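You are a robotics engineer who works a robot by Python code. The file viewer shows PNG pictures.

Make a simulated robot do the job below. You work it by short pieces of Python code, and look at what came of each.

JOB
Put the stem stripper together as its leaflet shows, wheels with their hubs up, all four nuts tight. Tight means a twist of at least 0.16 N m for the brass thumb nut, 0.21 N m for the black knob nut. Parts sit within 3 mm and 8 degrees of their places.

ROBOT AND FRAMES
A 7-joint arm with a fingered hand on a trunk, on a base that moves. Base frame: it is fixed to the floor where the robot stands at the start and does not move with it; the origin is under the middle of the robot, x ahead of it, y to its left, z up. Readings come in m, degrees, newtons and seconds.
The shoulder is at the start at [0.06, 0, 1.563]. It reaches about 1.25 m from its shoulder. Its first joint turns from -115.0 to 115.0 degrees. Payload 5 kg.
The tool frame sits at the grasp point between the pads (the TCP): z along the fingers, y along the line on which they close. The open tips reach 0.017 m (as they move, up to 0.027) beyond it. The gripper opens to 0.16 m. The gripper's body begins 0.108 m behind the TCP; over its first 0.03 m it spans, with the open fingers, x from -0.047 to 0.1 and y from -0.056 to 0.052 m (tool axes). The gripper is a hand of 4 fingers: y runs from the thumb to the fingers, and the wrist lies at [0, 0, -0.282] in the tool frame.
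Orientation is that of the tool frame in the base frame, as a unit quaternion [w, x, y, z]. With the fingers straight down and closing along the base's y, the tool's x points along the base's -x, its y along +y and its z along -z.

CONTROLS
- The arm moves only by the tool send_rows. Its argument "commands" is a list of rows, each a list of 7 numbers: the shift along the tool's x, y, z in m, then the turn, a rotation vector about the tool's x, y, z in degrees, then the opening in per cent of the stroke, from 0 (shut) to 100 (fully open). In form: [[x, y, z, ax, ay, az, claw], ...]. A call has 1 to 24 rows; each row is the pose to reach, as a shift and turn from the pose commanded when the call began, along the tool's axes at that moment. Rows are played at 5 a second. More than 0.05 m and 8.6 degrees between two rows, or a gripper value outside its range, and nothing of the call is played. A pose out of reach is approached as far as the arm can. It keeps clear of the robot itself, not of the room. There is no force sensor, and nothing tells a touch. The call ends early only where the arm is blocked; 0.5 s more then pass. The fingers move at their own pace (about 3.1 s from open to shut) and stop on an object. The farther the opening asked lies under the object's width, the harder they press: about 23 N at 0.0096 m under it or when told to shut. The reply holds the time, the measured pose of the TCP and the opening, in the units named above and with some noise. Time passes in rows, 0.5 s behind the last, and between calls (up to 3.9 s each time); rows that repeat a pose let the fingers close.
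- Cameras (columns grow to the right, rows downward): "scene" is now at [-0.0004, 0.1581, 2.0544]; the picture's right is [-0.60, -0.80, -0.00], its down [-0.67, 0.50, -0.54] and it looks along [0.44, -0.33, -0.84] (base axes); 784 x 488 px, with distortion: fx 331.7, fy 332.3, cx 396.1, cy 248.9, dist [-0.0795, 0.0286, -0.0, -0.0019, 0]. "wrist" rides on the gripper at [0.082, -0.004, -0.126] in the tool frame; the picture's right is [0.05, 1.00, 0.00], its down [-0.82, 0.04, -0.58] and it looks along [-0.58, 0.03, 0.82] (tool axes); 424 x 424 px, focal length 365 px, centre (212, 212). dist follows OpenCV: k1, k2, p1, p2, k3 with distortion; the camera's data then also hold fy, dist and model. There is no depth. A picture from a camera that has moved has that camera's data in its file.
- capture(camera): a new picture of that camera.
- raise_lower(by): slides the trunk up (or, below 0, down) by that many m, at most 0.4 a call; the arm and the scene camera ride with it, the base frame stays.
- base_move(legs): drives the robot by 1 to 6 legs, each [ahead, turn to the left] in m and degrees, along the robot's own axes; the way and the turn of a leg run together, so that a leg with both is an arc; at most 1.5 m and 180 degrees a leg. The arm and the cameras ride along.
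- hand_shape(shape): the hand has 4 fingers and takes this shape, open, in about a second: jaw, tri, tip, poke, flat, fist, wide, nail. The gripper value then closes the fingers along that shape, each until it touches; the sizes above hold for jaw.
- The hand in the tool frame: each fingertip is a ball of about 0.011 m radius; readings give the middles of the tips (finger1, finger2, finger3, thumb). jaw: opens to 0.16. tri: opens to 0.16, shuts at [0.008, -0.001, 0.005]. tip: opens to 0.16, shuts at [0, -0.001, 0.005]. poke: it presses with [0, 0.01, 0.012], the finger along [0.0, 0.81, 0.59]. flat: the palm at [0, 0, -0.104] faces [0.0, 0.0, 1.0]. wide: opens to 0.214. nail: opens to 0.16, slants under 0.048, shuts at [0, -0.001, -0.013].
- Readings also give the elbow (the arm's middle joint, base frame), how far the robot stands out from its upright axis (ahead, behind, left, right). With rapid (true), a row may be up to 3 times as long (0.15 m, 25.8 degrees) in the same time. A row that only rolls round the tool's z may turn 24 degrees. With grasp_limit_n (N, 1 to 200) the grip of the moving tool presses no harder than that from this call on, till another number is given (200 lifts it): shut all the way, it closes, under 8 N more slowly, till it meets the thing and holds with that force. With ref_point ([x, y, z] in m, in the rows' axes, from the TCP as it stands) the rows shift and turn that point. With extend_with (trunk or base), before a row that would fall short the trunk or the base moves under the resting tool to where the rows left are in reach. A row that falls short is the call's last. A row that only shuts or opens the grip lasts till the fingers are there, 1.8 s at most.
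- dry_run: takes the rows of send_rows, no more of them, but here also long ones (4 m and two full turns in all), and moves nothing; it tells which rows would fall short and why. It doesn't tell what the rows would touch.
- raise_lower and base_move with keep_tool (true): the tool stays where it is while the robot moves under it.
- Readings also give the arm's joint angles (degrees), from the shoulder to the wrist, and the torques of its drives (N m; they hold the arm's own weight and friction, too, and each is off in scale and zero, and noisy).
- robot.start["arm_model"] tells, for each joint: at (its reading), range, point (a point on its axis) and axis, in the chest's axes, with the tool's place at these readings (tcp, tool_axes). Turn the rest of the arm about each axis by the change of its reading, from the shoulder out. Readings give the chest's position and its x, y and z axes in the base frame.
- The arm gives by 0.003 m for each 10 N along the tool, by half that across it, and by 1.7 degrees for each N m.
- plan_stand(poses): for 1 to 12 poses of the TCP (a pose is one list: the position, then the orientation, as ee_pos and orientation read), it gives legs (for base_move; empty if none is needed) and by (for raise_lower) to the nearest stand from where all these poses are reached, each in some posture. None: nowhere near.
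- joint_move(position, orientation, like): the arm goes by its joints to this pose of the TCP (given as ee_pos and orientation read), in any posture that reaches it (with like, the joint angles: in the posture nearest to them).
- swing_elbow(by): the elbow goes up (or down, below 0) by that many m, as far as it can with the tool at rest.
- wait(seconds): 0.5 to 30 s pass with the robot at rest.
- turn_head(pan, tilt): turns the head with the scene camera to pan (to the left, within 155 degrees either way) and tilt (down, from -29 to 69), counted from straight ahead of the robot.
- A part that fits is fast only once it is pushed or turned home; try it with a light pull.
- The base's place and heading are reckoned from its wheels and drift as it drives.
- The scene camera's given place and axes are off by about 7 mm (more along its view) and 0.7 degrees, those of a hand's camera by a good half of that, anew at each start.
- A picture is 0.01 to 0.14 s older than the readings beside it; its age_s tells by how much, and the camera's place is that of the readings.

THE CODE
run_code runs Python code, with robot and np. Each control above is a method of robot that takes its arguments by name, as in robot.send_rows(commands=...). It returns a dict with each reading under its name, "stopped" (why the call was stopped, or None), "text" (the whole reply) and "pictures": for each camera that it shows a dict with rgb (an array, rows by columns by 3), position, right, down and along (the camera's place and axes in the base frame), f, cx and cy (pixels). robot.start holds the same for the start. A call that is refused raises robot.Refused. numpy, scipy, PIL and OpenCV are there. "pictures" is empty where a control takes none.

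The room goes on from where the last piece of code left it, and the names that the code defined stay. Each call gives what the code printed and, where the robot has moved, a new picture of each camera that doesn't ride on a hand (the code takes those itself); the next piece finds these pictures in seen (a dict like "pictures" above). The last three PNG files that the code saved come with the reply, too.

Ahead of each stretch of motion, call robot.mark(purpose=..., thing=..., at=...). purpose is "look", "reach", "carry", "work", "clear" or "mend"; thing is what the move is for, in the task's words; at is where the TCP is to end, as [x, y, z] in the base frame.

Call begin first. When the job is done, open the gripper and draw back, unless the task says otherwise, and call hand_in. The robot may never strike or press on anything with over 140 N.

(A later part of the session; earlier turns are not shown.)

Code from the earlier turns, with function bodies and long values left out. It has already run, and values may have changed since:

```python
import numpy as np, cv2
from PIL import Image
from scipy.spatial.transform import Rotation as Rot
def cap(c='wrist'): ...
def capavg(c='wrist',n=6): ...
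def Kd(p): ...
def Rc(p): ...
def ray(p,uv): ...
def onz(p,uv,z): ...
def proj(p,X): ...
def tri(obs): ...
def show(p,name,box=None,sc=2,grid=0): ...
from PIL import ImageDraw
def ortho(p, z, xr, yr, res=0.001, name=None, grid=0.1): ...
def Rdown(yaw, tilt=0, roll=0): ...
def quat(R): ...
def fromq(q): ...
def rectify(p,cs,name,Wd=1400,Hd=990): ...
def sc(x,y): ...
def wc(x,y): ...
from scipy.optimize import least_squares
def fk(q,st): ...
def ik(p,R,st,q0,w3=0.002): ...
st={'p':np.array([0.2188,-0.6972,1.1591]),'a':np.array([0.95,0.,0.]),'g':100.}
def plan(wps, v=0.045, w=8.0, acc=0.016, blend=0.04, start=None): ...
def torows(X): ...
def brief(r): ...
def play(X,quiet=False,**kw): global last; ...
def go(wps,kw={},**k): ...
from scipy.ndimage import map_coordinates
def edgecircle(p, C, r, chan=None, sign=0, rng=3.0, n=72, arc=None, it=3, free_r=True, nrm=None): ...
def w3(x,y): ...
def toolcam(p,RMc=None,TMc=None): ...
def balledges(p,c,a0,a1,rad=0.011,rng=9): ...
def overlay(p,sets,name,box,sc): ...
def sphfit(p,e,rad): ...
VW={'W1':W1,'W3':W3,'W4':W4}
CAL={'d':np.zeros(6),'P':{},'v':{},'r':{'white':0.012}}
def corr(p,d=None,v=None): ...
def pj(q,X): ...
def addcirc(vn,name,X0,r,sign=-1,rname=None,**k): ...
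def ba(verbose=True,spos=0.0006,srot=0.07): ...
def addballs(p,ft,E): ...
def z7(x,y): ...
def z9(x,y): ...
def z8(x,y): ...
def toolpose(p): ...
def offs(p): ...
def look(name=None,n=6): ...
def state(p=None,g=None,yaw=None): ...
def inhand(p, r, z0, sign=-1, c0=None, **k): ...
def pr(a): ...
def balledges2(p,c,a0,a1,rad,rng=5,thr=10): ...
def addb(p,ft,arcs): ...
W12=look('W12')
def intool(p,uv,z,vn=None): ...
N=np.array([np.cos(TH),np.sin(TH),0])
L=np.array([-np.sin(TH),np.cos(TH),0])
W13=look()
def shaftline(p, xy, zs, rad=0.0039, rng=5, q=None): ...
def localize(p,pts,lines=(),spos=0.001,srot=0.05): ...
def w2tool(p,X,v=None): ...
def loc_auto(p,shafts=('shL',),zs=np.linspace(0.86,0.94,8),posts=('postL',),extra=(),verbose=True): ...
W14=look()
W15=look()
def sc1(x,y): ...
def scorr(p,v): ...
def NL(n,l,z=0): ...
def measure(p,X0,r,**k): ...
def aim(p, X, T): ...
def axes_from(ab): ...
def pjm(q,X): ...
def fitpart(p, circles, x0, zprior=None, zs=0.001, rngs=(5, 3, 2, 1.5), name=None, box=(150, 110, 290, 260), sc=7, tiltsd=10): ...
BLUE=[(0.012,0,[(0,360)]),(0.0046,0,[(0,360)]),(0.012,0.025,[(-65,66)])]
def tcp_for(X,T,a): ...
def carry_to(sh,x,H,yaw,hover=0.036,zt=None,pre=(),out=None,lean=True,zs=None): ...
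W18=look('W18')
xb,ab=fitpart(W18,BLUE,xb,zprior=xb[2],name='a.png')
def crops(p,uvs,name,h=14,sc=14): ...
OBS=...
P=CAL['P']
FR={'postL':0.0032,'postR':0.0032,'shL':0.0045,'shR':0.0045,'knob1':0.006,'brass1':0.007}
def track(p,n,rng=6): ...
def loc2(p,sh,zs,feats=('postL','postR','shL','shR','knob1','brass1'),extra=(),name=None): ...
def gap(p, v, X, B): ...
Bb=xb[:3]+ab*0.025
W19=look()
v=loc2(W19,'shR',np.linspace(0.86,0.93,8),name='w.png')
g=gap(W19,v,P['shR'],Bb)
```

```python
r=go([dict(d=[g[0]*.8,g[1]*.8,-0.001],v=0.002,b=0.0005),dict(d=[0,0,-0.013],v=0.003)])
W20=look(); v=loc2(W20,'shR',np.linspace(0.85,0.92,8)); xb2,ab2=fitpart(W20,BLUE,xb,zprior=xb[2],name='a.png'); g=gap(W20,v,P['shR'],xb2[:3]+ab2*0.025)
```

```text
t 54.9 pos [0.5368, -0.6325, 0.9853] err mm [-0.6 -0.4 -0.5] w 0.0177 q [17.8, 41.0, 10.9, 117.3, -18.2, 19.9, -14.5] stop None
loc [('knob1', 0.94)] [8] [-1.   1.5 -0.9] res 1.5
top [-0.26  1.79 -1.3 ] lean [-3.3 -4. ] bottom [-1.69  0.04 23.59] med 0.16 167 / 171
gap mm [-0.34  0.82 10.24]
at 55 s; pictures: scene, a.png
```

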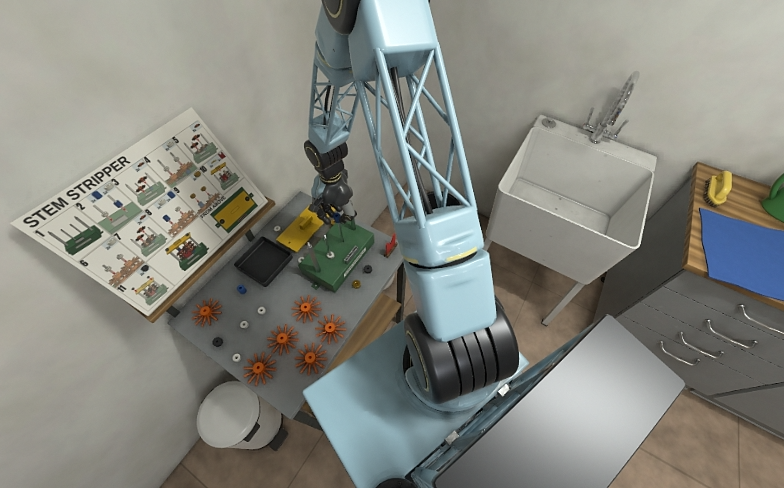

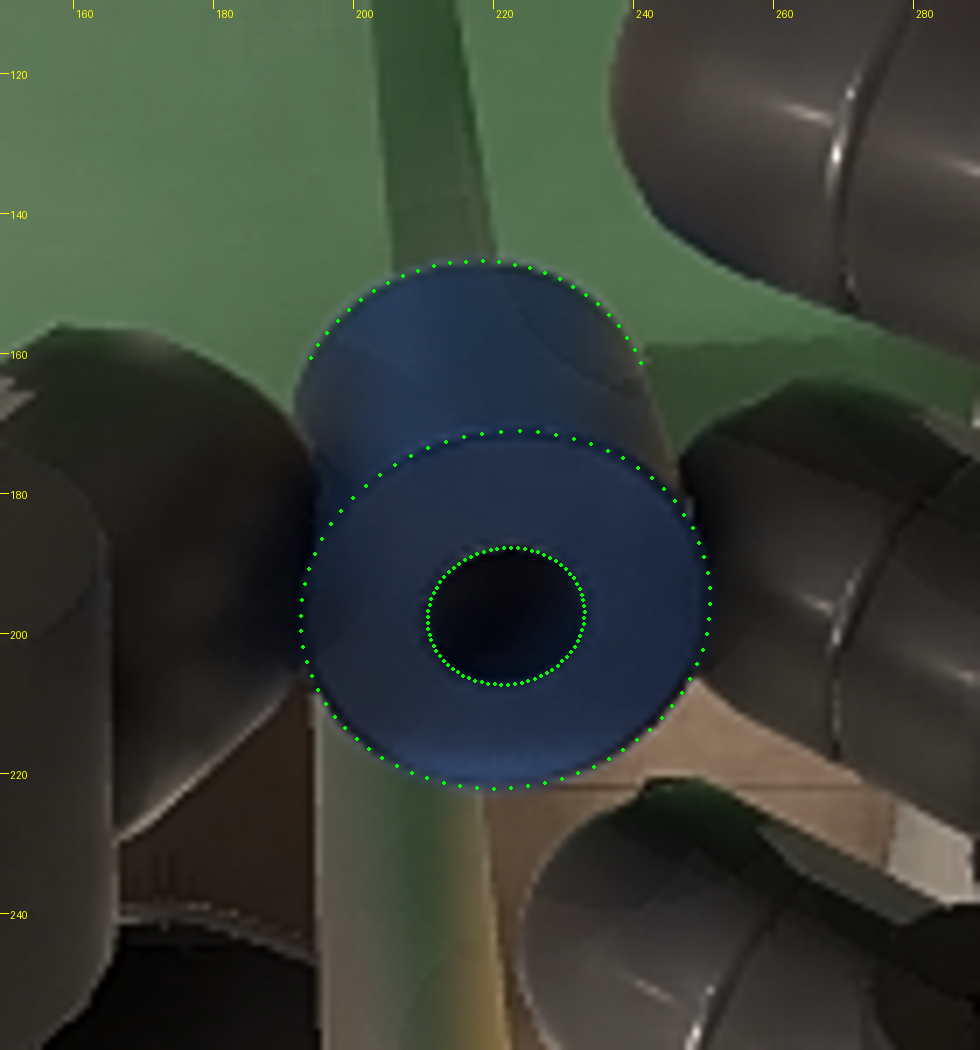

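```python
p0=st['p']+st['R']@np.array([-0.0006,0,0])
r=go([dict(p=p0+[0,0,-0.018],v=0.006,b=0.005),dict(p=np.r_[p0[:2],0.882],v=0.022)],acc=0.008)
Wa=look(); show(Wa,'a.png',None,2,20)
robot.mark(purpose='clear',thing='blue spacer',at=[float(st['p'][0]),float(st['p'][1]),1.04])
r=play(np.array([state(g=36)]))
Wb=look(); show(Wb,'b.png',None,2,20)
```

```text
t 57.1 pos [0.5367, -0.6329, 0.8821] err mm [-0.5 -0.3  0.1] w 0.0176 q [13.9, 51.8, 6.1, 114.4, -19.8, 11.3, -12.8] stop None
t 58.6 pos [0.5373, -0.6317, 0.8819] err mm [ 0.1  0.9 -0.1] w 0.0354 q [13.8, 51.8, 6.2, 114.5, -19.7, 11.2, -12.7] stop None
at 59 s; pictures: scene, a.png, b.png
```

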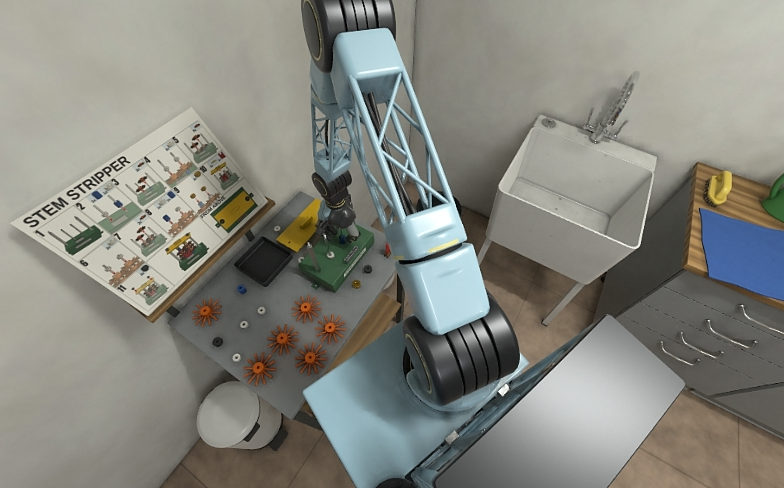

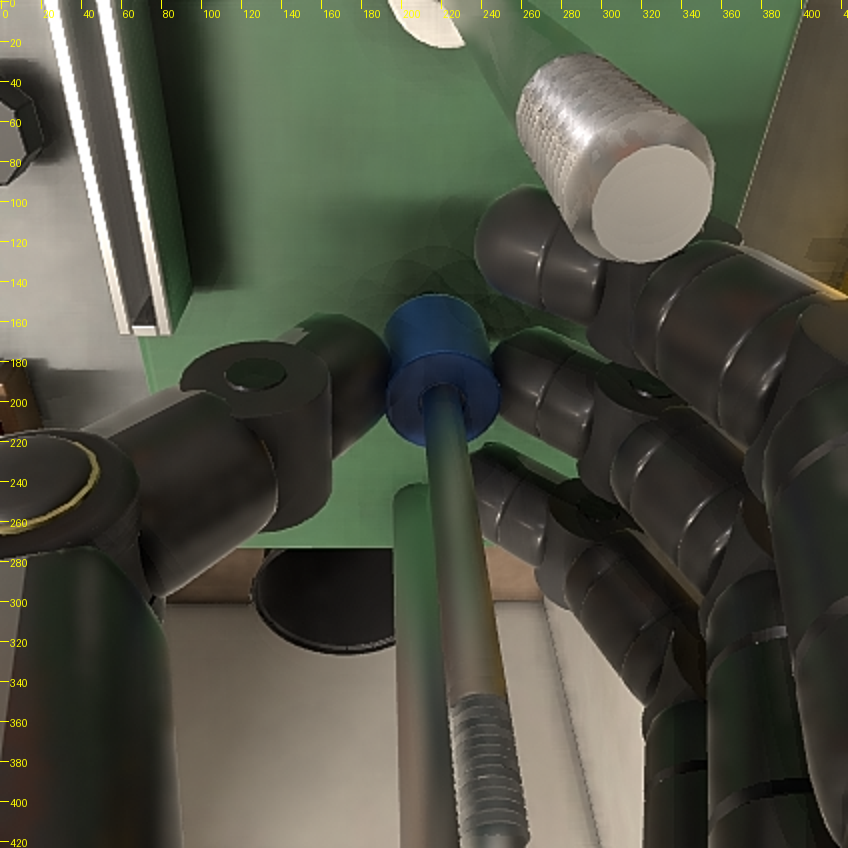

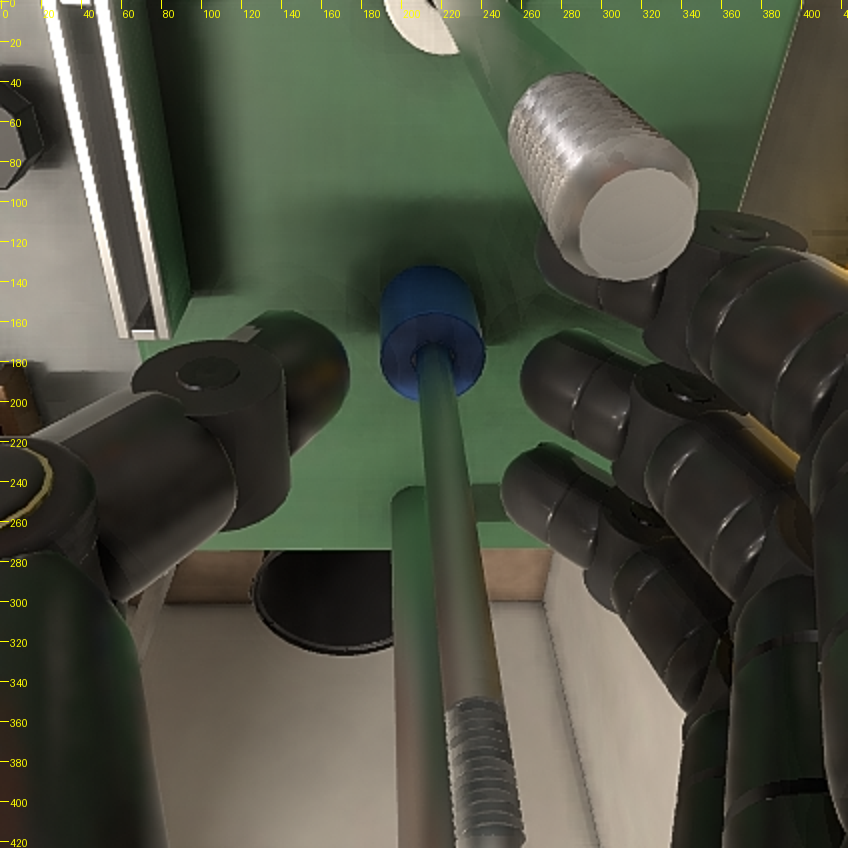

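```python
def truepose(p,v):
    q=corr(p,v=v); tc=corr(toolcam(p)); Rw=Rc(q)@Rc(tc).T; return q['position']-Rw@tc['position'],Rw
def cmp(p,v,nm):
    t,Rw=truepose(p,v); c=toolpose(p)[0]; e=np.array(p['last']['ee_pos']); s=p['st']['p']
    f=lambda d:(np.array([d@N,d@L,d[2]])*1000).round(1)
    print(nm,'true-cmd',f(t-s),'cam-true',f(c-t),'ee-true',f(e-t),'rot cam-cmd',Rot.from_matrix(toolpose(p)[1]@p['st']['R'].T).as_rotvec(degrees=True).round(2))
for nm,p,uv in [('Wa',Wa,(652/2-.5,203/2-.5)),('Wb',Wb,(638/2-.5,225/2-.5))]:
    a=edgecircle(corr(p),onz(corr(p),uv,P['shL'][2]),0.003,sign=0,rng=5); print(a['r'],a['res'])
    Ls=shaftline(p,P['shR'],np.linspace(0.89,0.94,8))
    v,res=localize(p,[(P['shL'],a['uv'],0.3)],[(P['shR'],Ls)]); cmp(p,v,nm)
for nm in ('W12','W18'): cmp(VW[nm],CAL['v'][nm],nm)
for nm,p in (('W13',W13),('W14',W14),('W15',W15)): cmp(p,loc_auto(p,verbose=False),nm)
crops(W19,proj(corr(W19),[P['postR'],P['postR']-[0,0,0.018],P['shR']-[0,0,0.02]]),'a.png')
crops(W20,proj(corr(W20),[P['postR'],P['postR']-[0,0,0.018],P['knob1']]),'b.png')
crops(W18,proj(corr(W18,v=CAL['v']['W18']),[P['postR'],P['postR']-[0,0,0.018],P['shR']-[0,0,0.02]]),'w.png')
```

```text
0.003004863401204349 0.016006300157584818
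Wa true-cmd [-0.3  0.7  0.8] cam-true [-0.8 -0.2 -0.2] ee-true [-0.1 -1.1 -0.7] rot cam-cmd [-0.1   0.29 -0.29]
0.0029976025973735766 0.0198548311766745
Wb true-cmd [0.2 1.9 0.9] cam-true [-1.1 -0.2 -0.1] ee-true [-0.4 -1.  -1. ] rot cam-cmd [-0.07  0.25 -0.32]
W12 true-cmd [ 0.5 -0.6 -1.7] cam-true [-0.1 -0.3  0.3] ee-true [-0.9  0.8 -1.3] rot cam-cmd [0.13 0.34 0.09]
W18 true-cmd [-1.4 -1.4 -0.2] cam-true [-0.2  0.2  0.4] ee-true [ 0.3 -0.3 -0.1] rot cam-cmd [ 0.    0.19 -0.38]
W13 true-cmd [ 1.8 -0.2 -1.1] cam-true [-0.4  0.6  0.4] ee-true [-0.8 -1.   0.5] rot cam-cmd [0.05 0.3  0.09]
W14 true-cmd [ 1.  -0.1 -0.1] cam-true [-0.5 -0.   0.1] ee-true [-0.  -0.   0.6] rot cam-cmd [0.07 0.36 0.05]
W15 true-cmd [ 1.1 -0.3 -0.8] cam-true [1.  0.1 0.2] ee-true [-0.4 -0.6 -1.2] rot cam-cmd [0.03 0.31 0.13]
at 59 s; pictures: a.png, b.png, w.png
```

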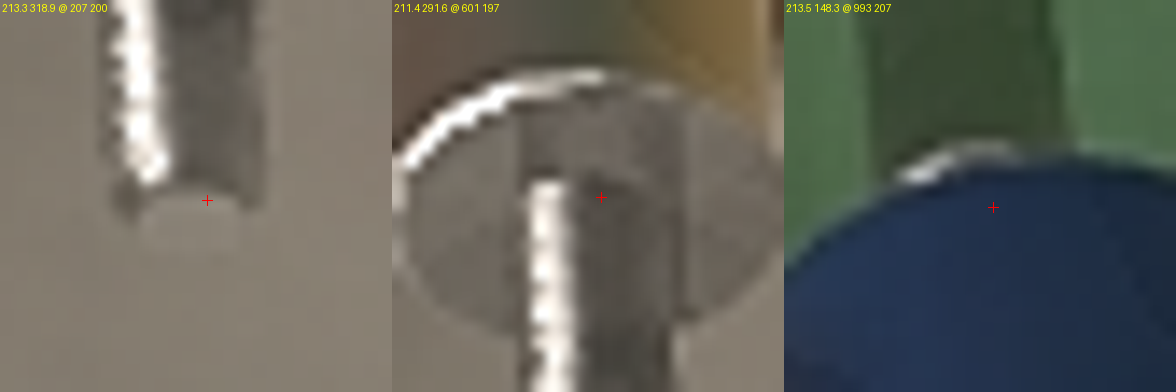

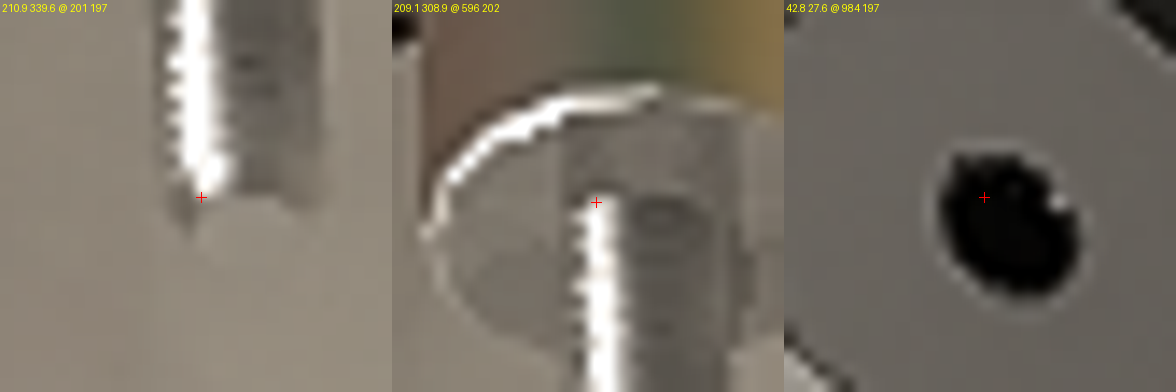

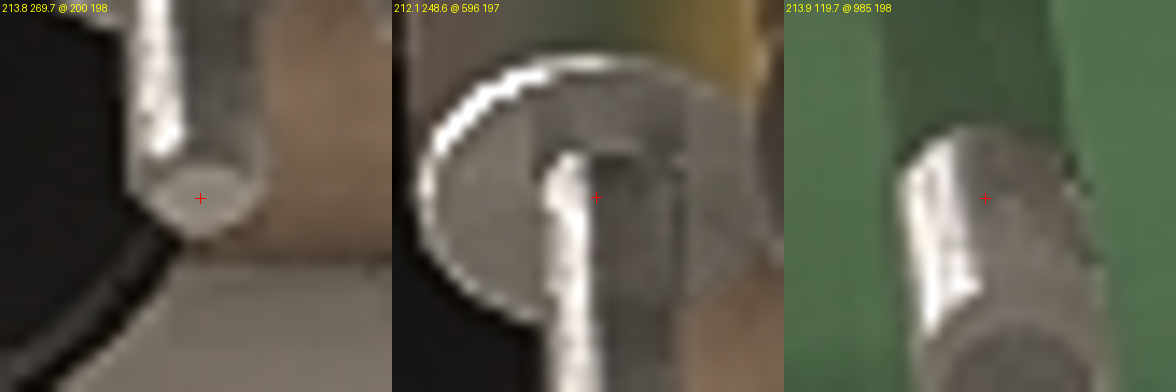

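```python
P['shoR']=P['postR']-[0,0,0.018]; P['shoL']=P['postL']-[0,0,0.018]; FR['shoR']=0.0075; FR['shoL']=0.0075
OBS.append(('W18','shoR',np.array([212.1,248.6]),0.3)); OBS.append(('W12','shoR',pj(corr(W12,v=CAL['v']['W12']),P['shoR']),0.5))
for p in (W19,W20):
    v=loc2(p,'shR',np.linspace(0.86,0.92,8),feats=('shoR','knob1')); cmp(p,v,'x'); gap(p,v,P['shR'],Bb)
def goto_part(X,yaw,g,hover=0.048,zt=1.05,tilt=0,roll=0,back=0.03,ztcp=None):
    X=np.array(X); p0=st['p'].copy(); u=X-p0; u[2]=0; u/=np.linalg.norm(u); zh=X[2]+hover
    return go([dict(p=np.r_[p0[:2],zt],b=0.018,v=0.04),dict(p=np.r_[(X-u*back)[:2],zt],b=0.07,g=g,yaw=yaw,tilt=tilt,roll=roll),dict(p=np.r_[X[:2],zh+0.015],b=0.02),dict(p=np.r_[X[:2],zh],v=0.015)])
robot.mark(purpose='reach',thing='wheel',at=[0.605,-0.384,0.805])
r=goto_part(P['wheelA'],-137,44,back=0.01)
W21=look(); show(W21,'w.png',None,3,20)
```

```text
loc [('shoR', 0.89), ('knob1', 0.95)] [8] [ 0.5 -0.1 -0.9] res 2.1
x true-cmd [-0.5 -0.1 -1. ] cam-true [-0.5 -0.1  0.9] ee-true [ 0.7 -0.6 -0.3] rot cam-cmd [-0.05  0.21 -0.35]
gap mm [-1.32 -0.92 -2.72]
loc [('shoR', 0.88), ('knob1', 0.94)] [8] [-0.9  1.4 -0.7] res 1.7
x true-cmd [ 0.1  0.  -0.2] cam-true [ 1.4 -1.1  0.7] ee-true [-0.5 -0.7 -0.2] rot cam-cmd [-0.1   0.27 -0.29]
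gap mm [-0.9  -0.02 10.52]
t 62.5 pos [0.606, -0.3824, 0.8474] err mm [ 1.   1.2 -1.8] w 0.043 q [-17.0, 53.0, 0.3, 125.3, -7.5, 1.8, 27.9] stop None
at 63 s; pictures: scene, w.png
```

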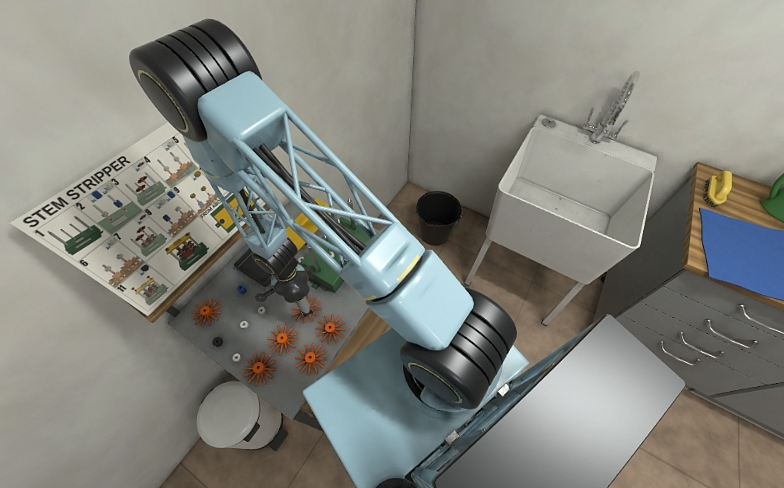

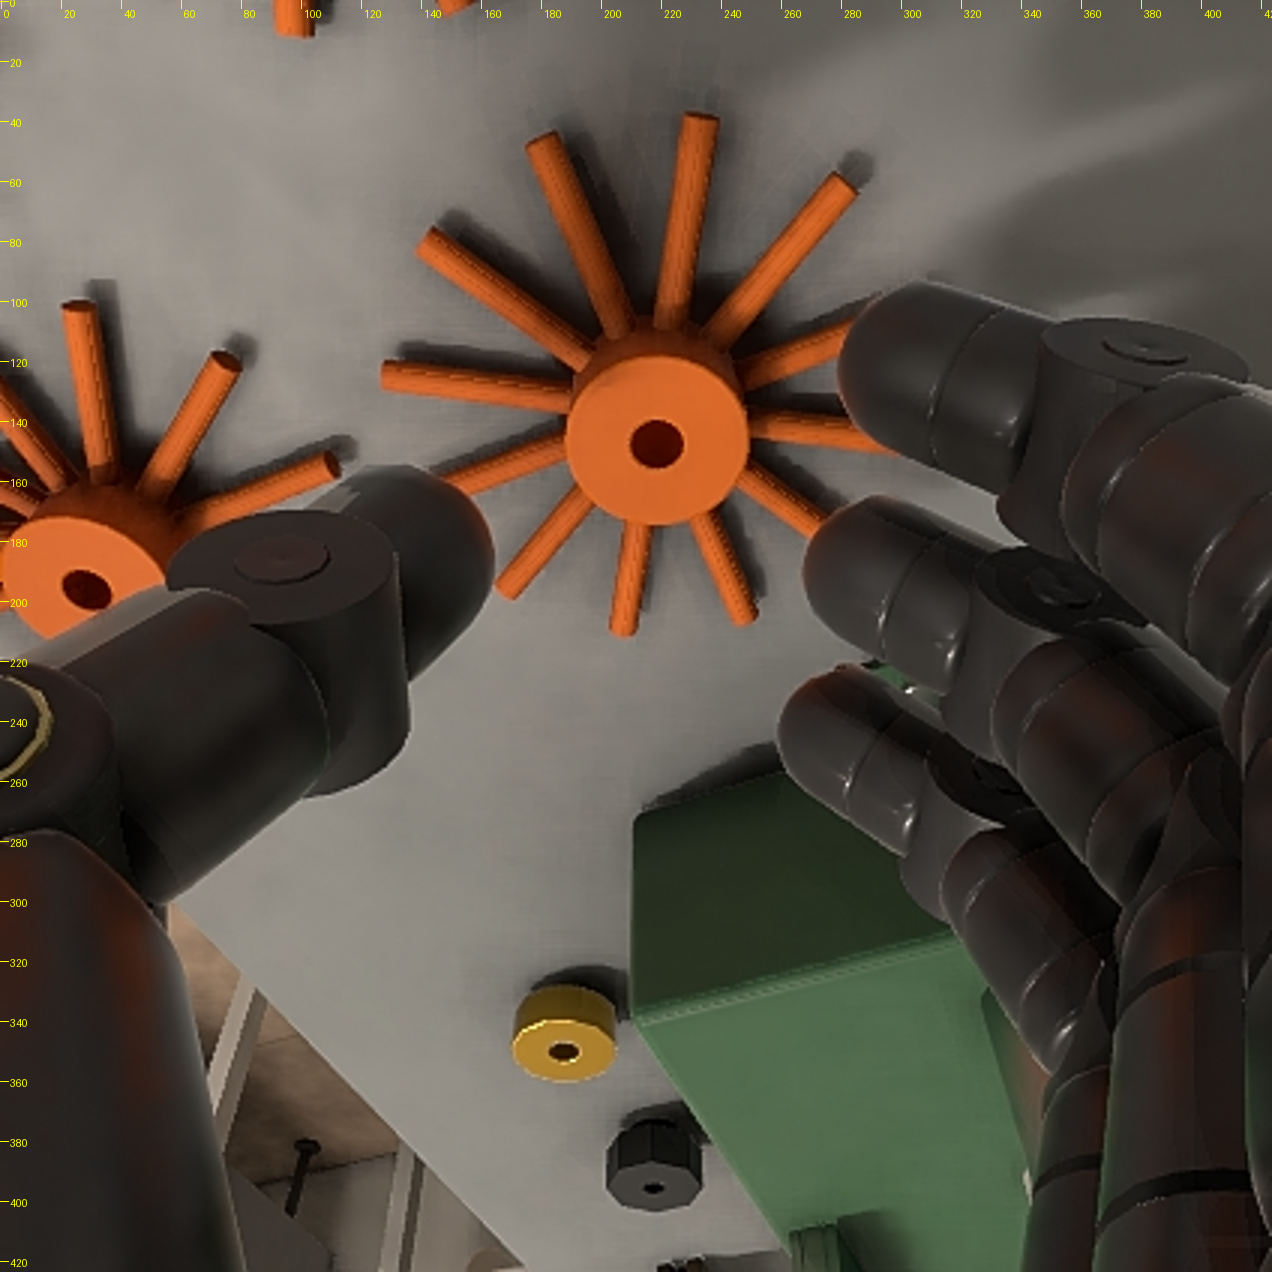

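```python
VW['W21']=W21
a=addcirc('W21','wheelA',P['wheelA'],0.016,sign=-1,rng=4); pr(a)
b=measure(W21,a['C'],0.0046,sign=1); pr(b)
OBS+=[('W21','brass1',np.array(w3(564,1051.5)),0.4),('W21','knob1',np.array(w3(653.5,1188.5)),0.4)]
ba(spos=0.0007,verbose=False); print(P['wheelA'],P['brass1'],P['knob1'],P['shL'],P['shR'],CAL['v']['W21'])
q=corr(W21,v=CAL['v']['W21']); c=P['wheelA']; th=np.linspace(0,2*np.pi,90)
circ=lambda r,z:np.c_[c[0]+r*np.cos(th),c[1]+r*np.sin(th),z+0*th]
overlay(W21,[(proj(q,circ(0.016,c[2])),(0,255,0)),(proj(q,circ(0.016,0.781)),(0,255,255)),(proj(q,circ(0.016,0.787)),(255,255,0))],'a.png',(175,85,265,185),11)
tips=[w3(*u) for u in [(701,116),(542,136),(424,238),(382,372),(504,592),(623,634),(746,620),(846,181)]]
for z in (0.784,0.786,0.788,0.790):
    X=np.array([onz(q,u,z) for u in tips]); so=least_squares(lambda x:np.hypot(X[:,0]-x[0],X[:,1]-x[1])-x[2],[c[0],c[1],.05]); print(z,(so.x[:2]-c[:2])*1000,so.x[2])
```

```text
{'C': array([ 605.26, -383.59,  801.2 ]), 'r': np.float64(15.92), 'uv': array([218.487 , 147.7838]), 'res': 0.060007866003266436, 'n': 69}
{'C': array([ 605.28, -383.58,  801.2 ]), 'r': np.float64(4.59), 'uv': array([218.5019, 147.7572]), 'res': 0.05305726007510253, 'n': 72, 'Cr': array([ 605.14, -383.73,  800.77])}
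[ 0.6054 -0.3837  0.8006] [ 0.461  -0.4999  0.7957] [ 0.4342 -0.5639  0.799 ] [ 0.564  -0.5668  0.972 ] [ 0.5375 -0.6336  0.9721] [ 0.0002  0.     -0.0001  0.0001 -0.0002  0.0008]
0.784 [-0.5753 -0.877 ] 0.05107276330221274
0.786 [ 0.0101 -0.2313] 0.05053922949967117
0.788 [0.5954 0.4143] 0.050005695137749356
0.79 [1.1808 1.06  ] 0.049472162039224284
at 63 s; pictures: a.png
```

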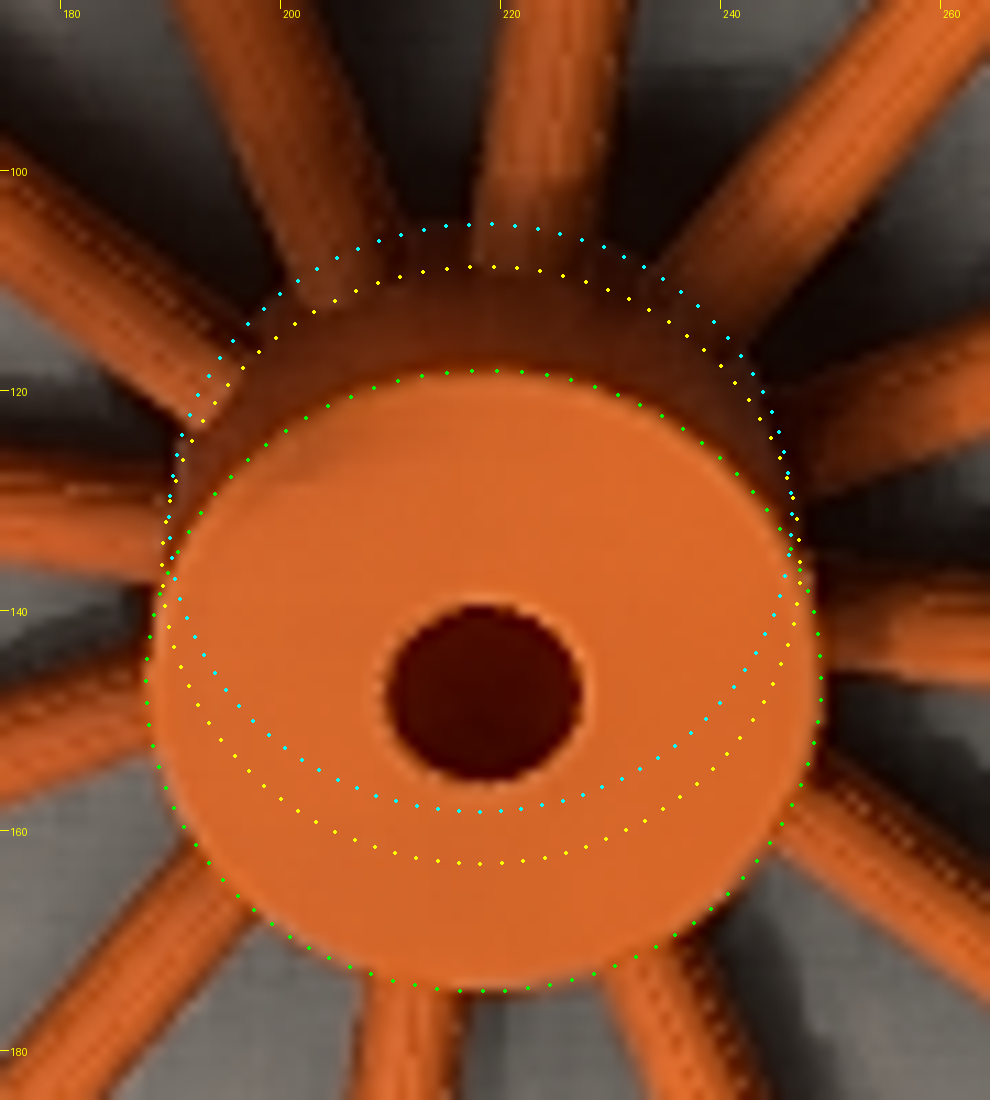

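```python
OFF=np.array([0.0003,0.0,-0.0008])
def aim2(p,X,T,v=None,w=0.5):
    # blend of the offset seen in this picture and the usual offset
    t,Rw=truepose(p,v); o=w*(t-p['st']['p'])+(1-w)*OFF
    return np.array(X)-Rw@np.array(T)-o
def grab(tg,g,f,up=0.02,v=0.012):
    X=plan([dict(p=tg+[0,0,up],b=0.008),dict(p=tg,v=v)],v=0.02,acc=0.01)
    r=play(np.vstack([X,[state(tg,g)]]),grasp_limit_n=f); print(r['fingertips']); return r
tg=aim2(W21,P['wheelA'],[0,-0.0003,0.005],CAL['v']['W21']); print(tg)
r=grab(tg,22,6)
WHEEL=[(0.016,0,[(-60,61),(125,236)]),(0.0046,0,[(0,360)])]
W22=look(); xw,aw=fitpart(W22,WHEEL,[0,0,0.005,0,0],name='a.png',box=(100,60,330,280),sc=5)
```

```text
[ 0.605  -0.3847  0.8061]
t 64.3 pos [0.6059, -0.3858, 0.8066] err mm [ 0.9 -1.1  0.5] w 0.0275 q [-17.0, 58.2, -0.1, 122.8, -7.4, -0.9, 27.6] stop None
[[0.0301, 0.023, 0.0055], [0.0, 0.0264, 0.0066], [-0.0298, 0.023, 0.0059], [0.0, -0.0275, 0.0043]]
top [ 0.42 -0.89  7.25] lean [-0.3  0.4] bottom [ 0.42 -0.89  7.25] med 0.1 120 / 120
at 64 s; pictures: scene, a.png
```

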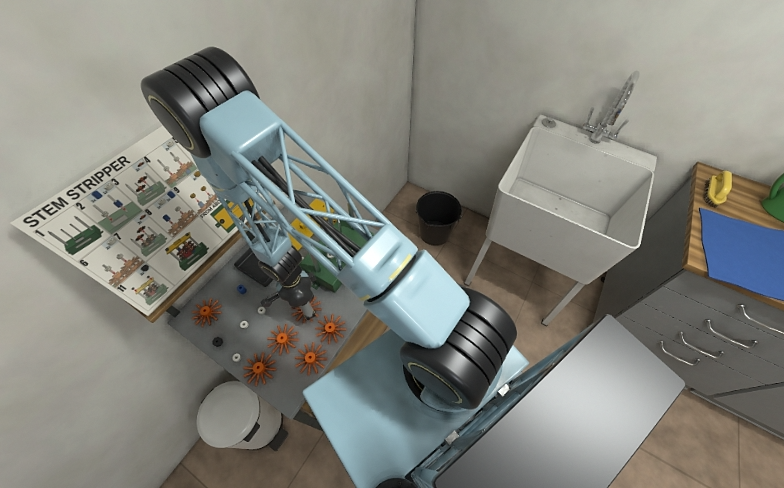

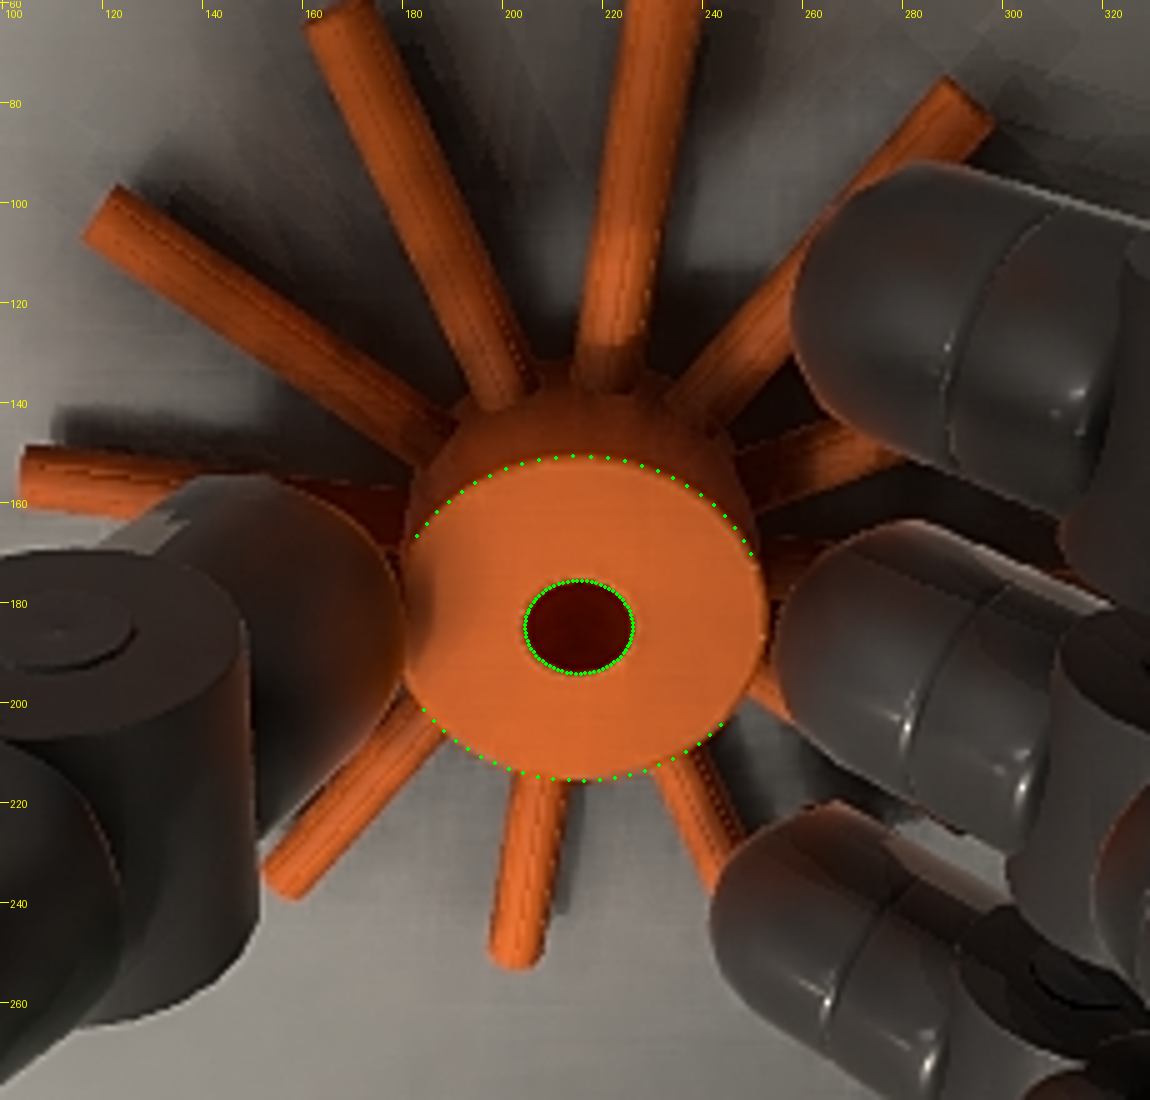

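```python
r=play(np.array([state(g=20)]*2),grasp_limit_n=6); print(r['fingertips'])
W22=look(); xw,aw=fitpart(W22,WHEEL,[0,0,0.005,0,0],name='a.png',box=(100,60,330,280),sc=5)
```

```text
t 65.1 pos [0.6051, -0.3859, 0.8055] err mm [ 0.1 -1.2 -0.6] w 0.0252 q [-17.1, 58.3, -0.1, 122.8, -7.3, -1.0, 27.6] stop None
[[0.0298, 0.0211, 0.0047], [-0.0003, 0.0235, 0.0061], [-0.0306, 0.0208, 0.0046], [-0.0002, -0.0255, 0.0043]]
top [0.76 0.3  5.7 ] lean [ 0.6 -0.1] bottom [0.76 0.3  5.7 ] med 0.1 119 / 120
at 65 s; pictures: scene, a.png
```

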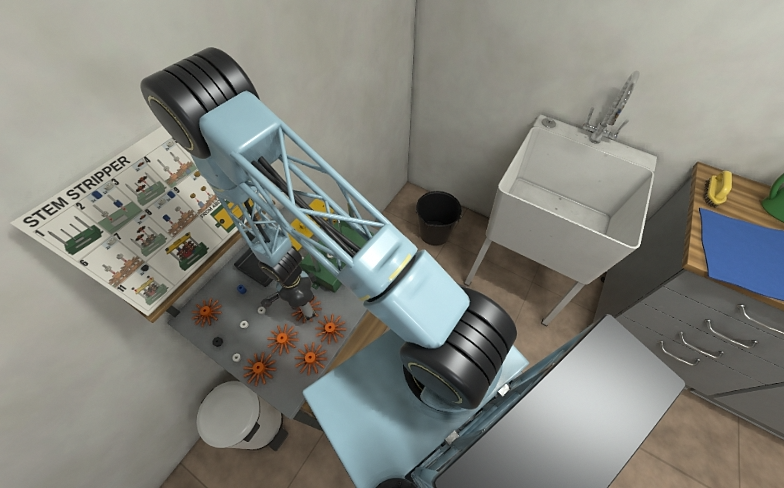

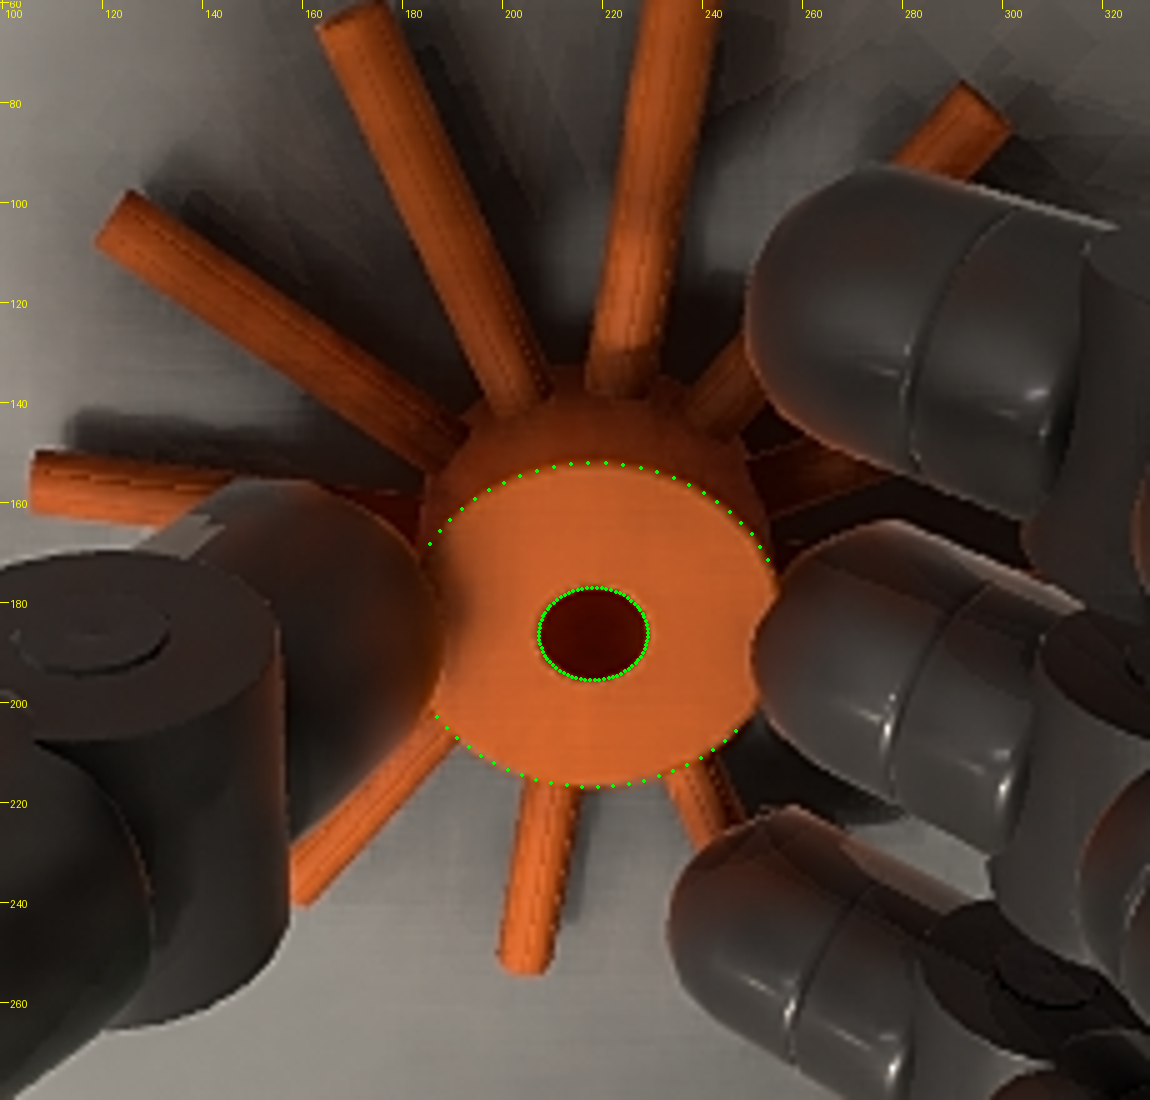

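```python
robot.mark(purpose='carry',thing='wheel',at=[0.564,-0.567,0.886])
r=go([dict(d=[0,0,0.02],v=0.007)]); print(r['fingertips'])
W23=look(); xw,aw=fitpart(W23,WHEEL,xw,name='a.png',box=(100,60,330,280),sc=5)
```

```text
t 66.2 pos [0.6047, -0.3863, 0.8254] err mm [-0.3 -1.6 -0.7] w 0.0244 q [-17.0, 55.9, 0.1, 123.9, -7.2, 0.3, 27.5] stop None
[[0.0301, 0.0206, 0.0055], [-0.0001, 0.025, 0.0063], [-0.0304, 0.0181, 0.005], [-0.0001, -0.023, 0.004]]
top [0.49 1.7  6.71] lean [ 0.1 -0.6] bottom [0.49 1.7  6.71] med 0.12 118 / 120
at 66 s; pictures: scene, a.png
```

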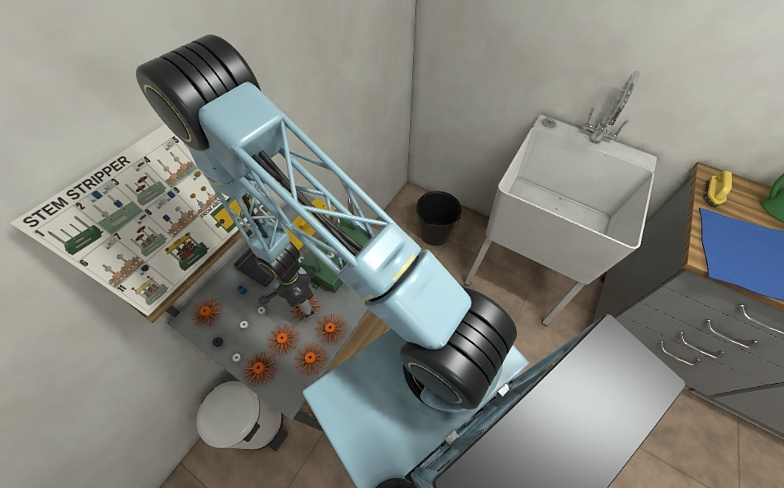

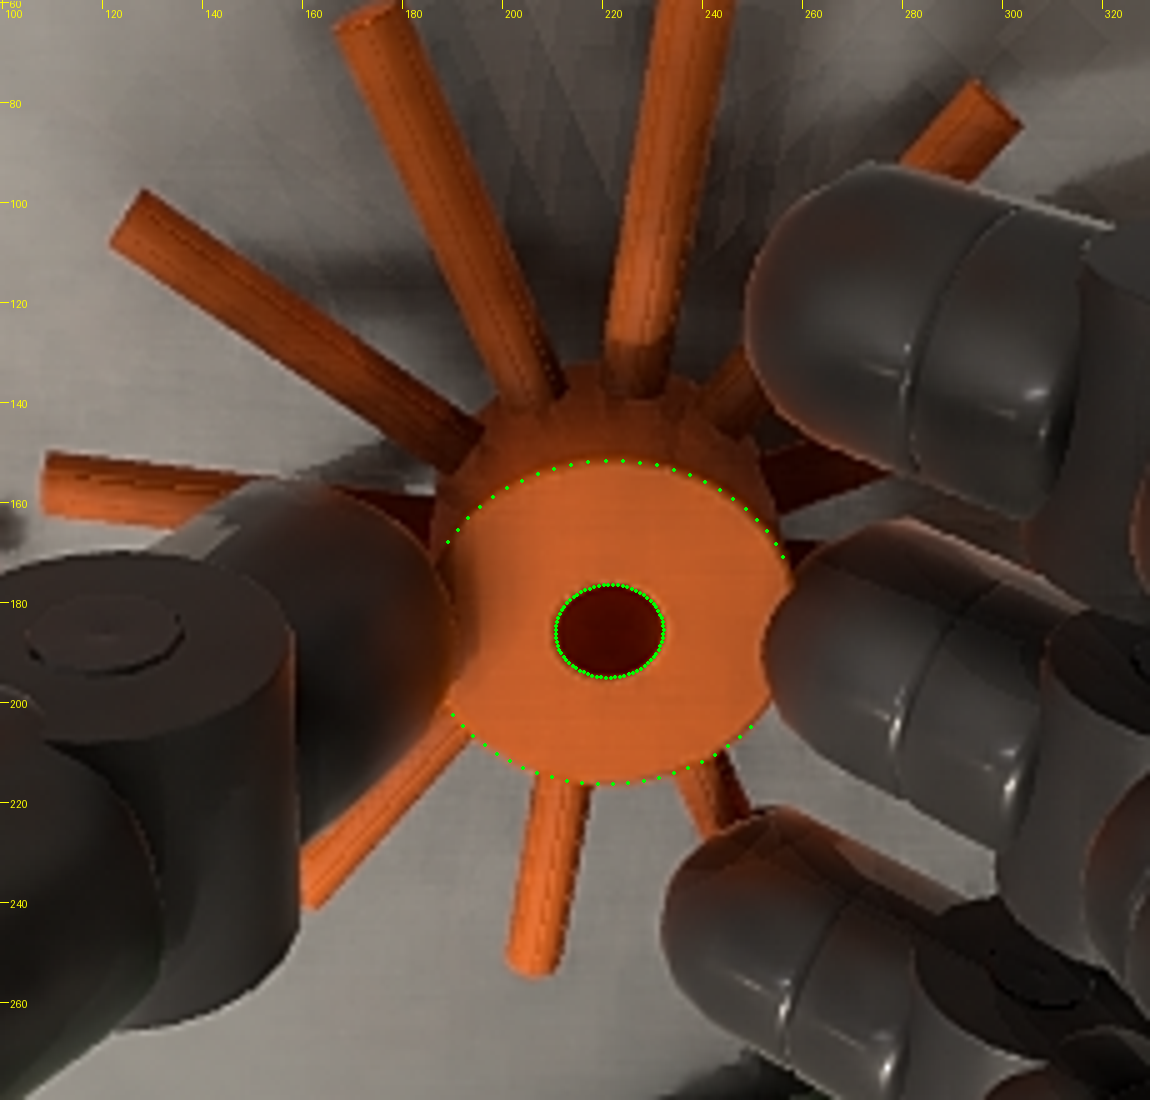

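```python
def carry_to(sh,x,H,yaw,hover=0.005,zt=None,lift=0.0,out=None,lean=True,off=np.array([0.0007,-0.0004,-0.0008]),A=None):
    a,_,_=axes_from(x[3:]); B=x[:3]+a*H
    if A is None: A=[yaw,np.degrees(x[3])*lean,-np.degrees(x[4])*lean]
    t=tcp_for(np.array(sh)+[0,0,hover],B,A)-off; zt=zt or 1.0077+0.03+H+x[2]
    p0=st['p'].copy()
    wps=[dict(d=[0,0,lift],v=0.007,b=0.004)] if lift else []
    wps+=(list(out) if out is not None else [dict(p=np.r_[p0[:2],zt],b=0.045)])+[dict(p=np.r_[t[:2],zt],yaw=A[0],tilt=A[1],roll=A[2],b=0.016),dict(p=t+[0,0,0.015],v=0.02,b=0.005),dict(p=t,v=0.008)]
    return go(wps,v=0.04,acc=0.013)
r=carry_to(P['shL'],xw,0.020,-137,lean=False)
W24=look(); xw,aw=fitpart(W24,WHEEL,xw,zprior=xw[2],name='a.png',box=(100,60,330,280),sc=4)
v=loc2(W24,'shL',np.linspace(0.865,0.93,10),feats=('postL','shoR','knob1','brass1'),name='w.png'); cmp(W24,v,'W24'); g=gap(W24,v,P['shL'],xw[:3]+aw*0.02)
```

```text
t 70.1 pos [0.5616, -0.5677, 1.0034] err mm [-0.3 -2.  -1.1] w 0.0237 q [6.7, 37.5, 5.5, 119.9, -8.6, 23.1, 9.0] stop None
top [0.41 1.48 6.96] lean [-0.4 -1.1] bottom [0.41 1.48 6.96] med 0.11 118 / 120
loc [('postL', 0.93), ('shoR', 0.88), ('brass1', 0.96)] [6] [-1.1 -0.2 -0.2] res 1.3
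W24 true-cmd [ 0.4 -0.4 -0.7] cam-true [1.  0.6 0.2] ee-true [ 0.  -1.6 -0.4] rot cam-cmd [-0.02  0.12  0.08]
gap mm [ 0.97  0.   -4.86]
at 70 s; pictures: scene, a.png, w.png
```

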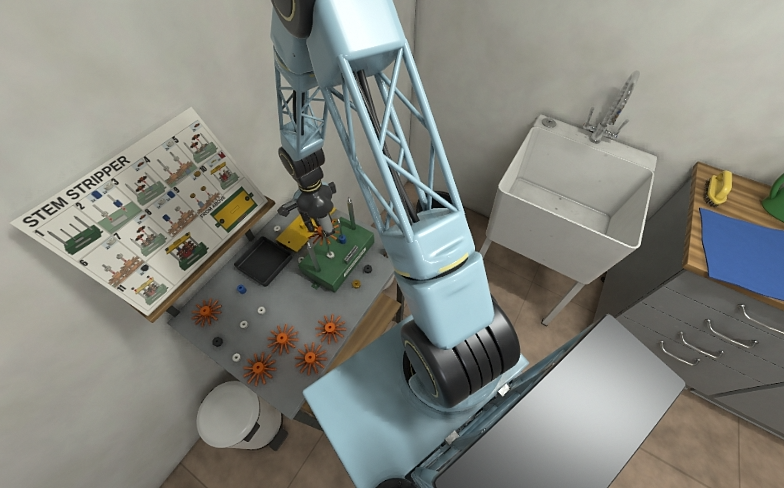

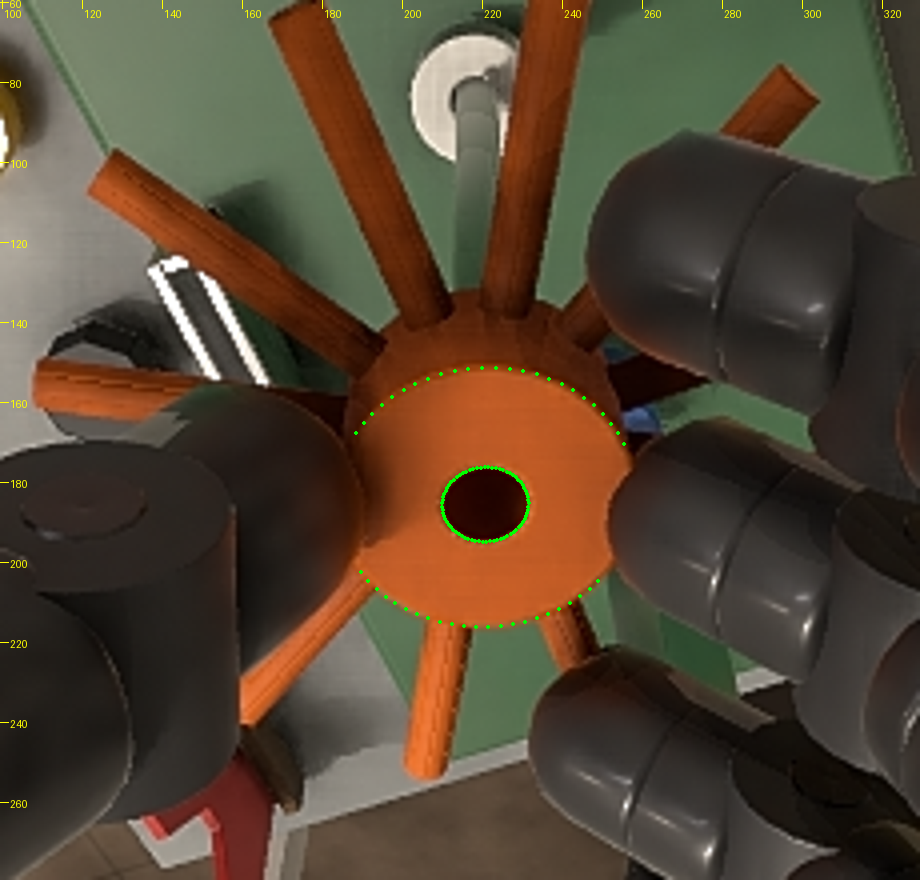

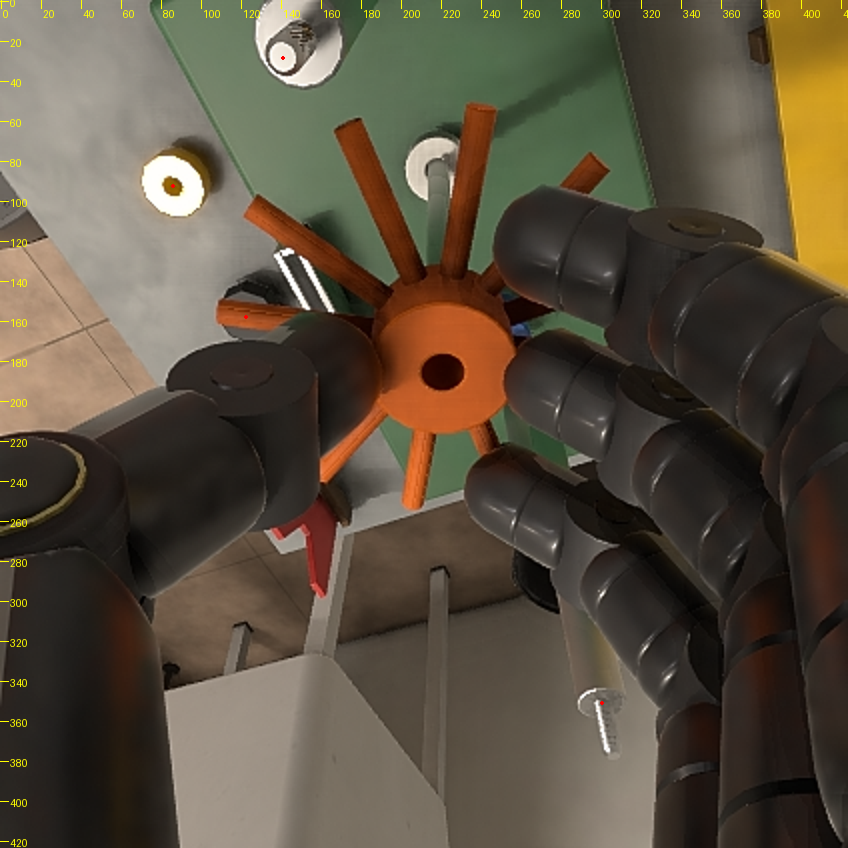

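```python
def thread(g,k=0.7,depth=0.011):
    return go([dict(d=[g[0]*k,g[1]*k,min(g[2]+0.003,-0.0005)],v=0.003,b=0.001),dict(d=[0,0,-0.003-depth],v=0.003)])
r=thread(g)
W25=look(); xw2,aw2=fitpart(W25,WHEEL,xw,zprior=xw[2],zs=0.003,name='a.png',box=(100,60,330,280),sc=4)
v=loc2(W25,'shL',np.linspace(0.865,0.92,10),feats=('postL','shoR','knob1','brass1')); cmp(W25,v,'W25'); g=gap(W25,v,P['shL'],xw2[:3]+aw2*0.02)
```

```text
t 71.7 pos [0.5622, -0.5679, 0.9874] err mm [-0.4 -2.2 -1.2] w 0.0237 q [6.3, 39.2, 5.1, 119.7, -8.8, 21.6, 9.2] stop None
top [0.2  1.49 7.32] lean [-1.2 -0.7] bottom [0.2  1.49 7.32] med 0.18 120 / 120
loc [('postL', 0.85), ('shoR', 0.88), ('knob1', 0.84), ('brass1', 0.95)] [3] [ 0.8 -0.2  0. ] res 2.5
W25 true-cmd [ 0.1 -0.9 -0.2] cam-true [-0.9 -0.2  0. ] ee-true [ 0.4 -1.3 -1.1] rot cam-cmd [0.02 0.12 0.13]
gap mm [ 1.02  0.75 10.86]
at 72 s; pictures: scene, a.png
```

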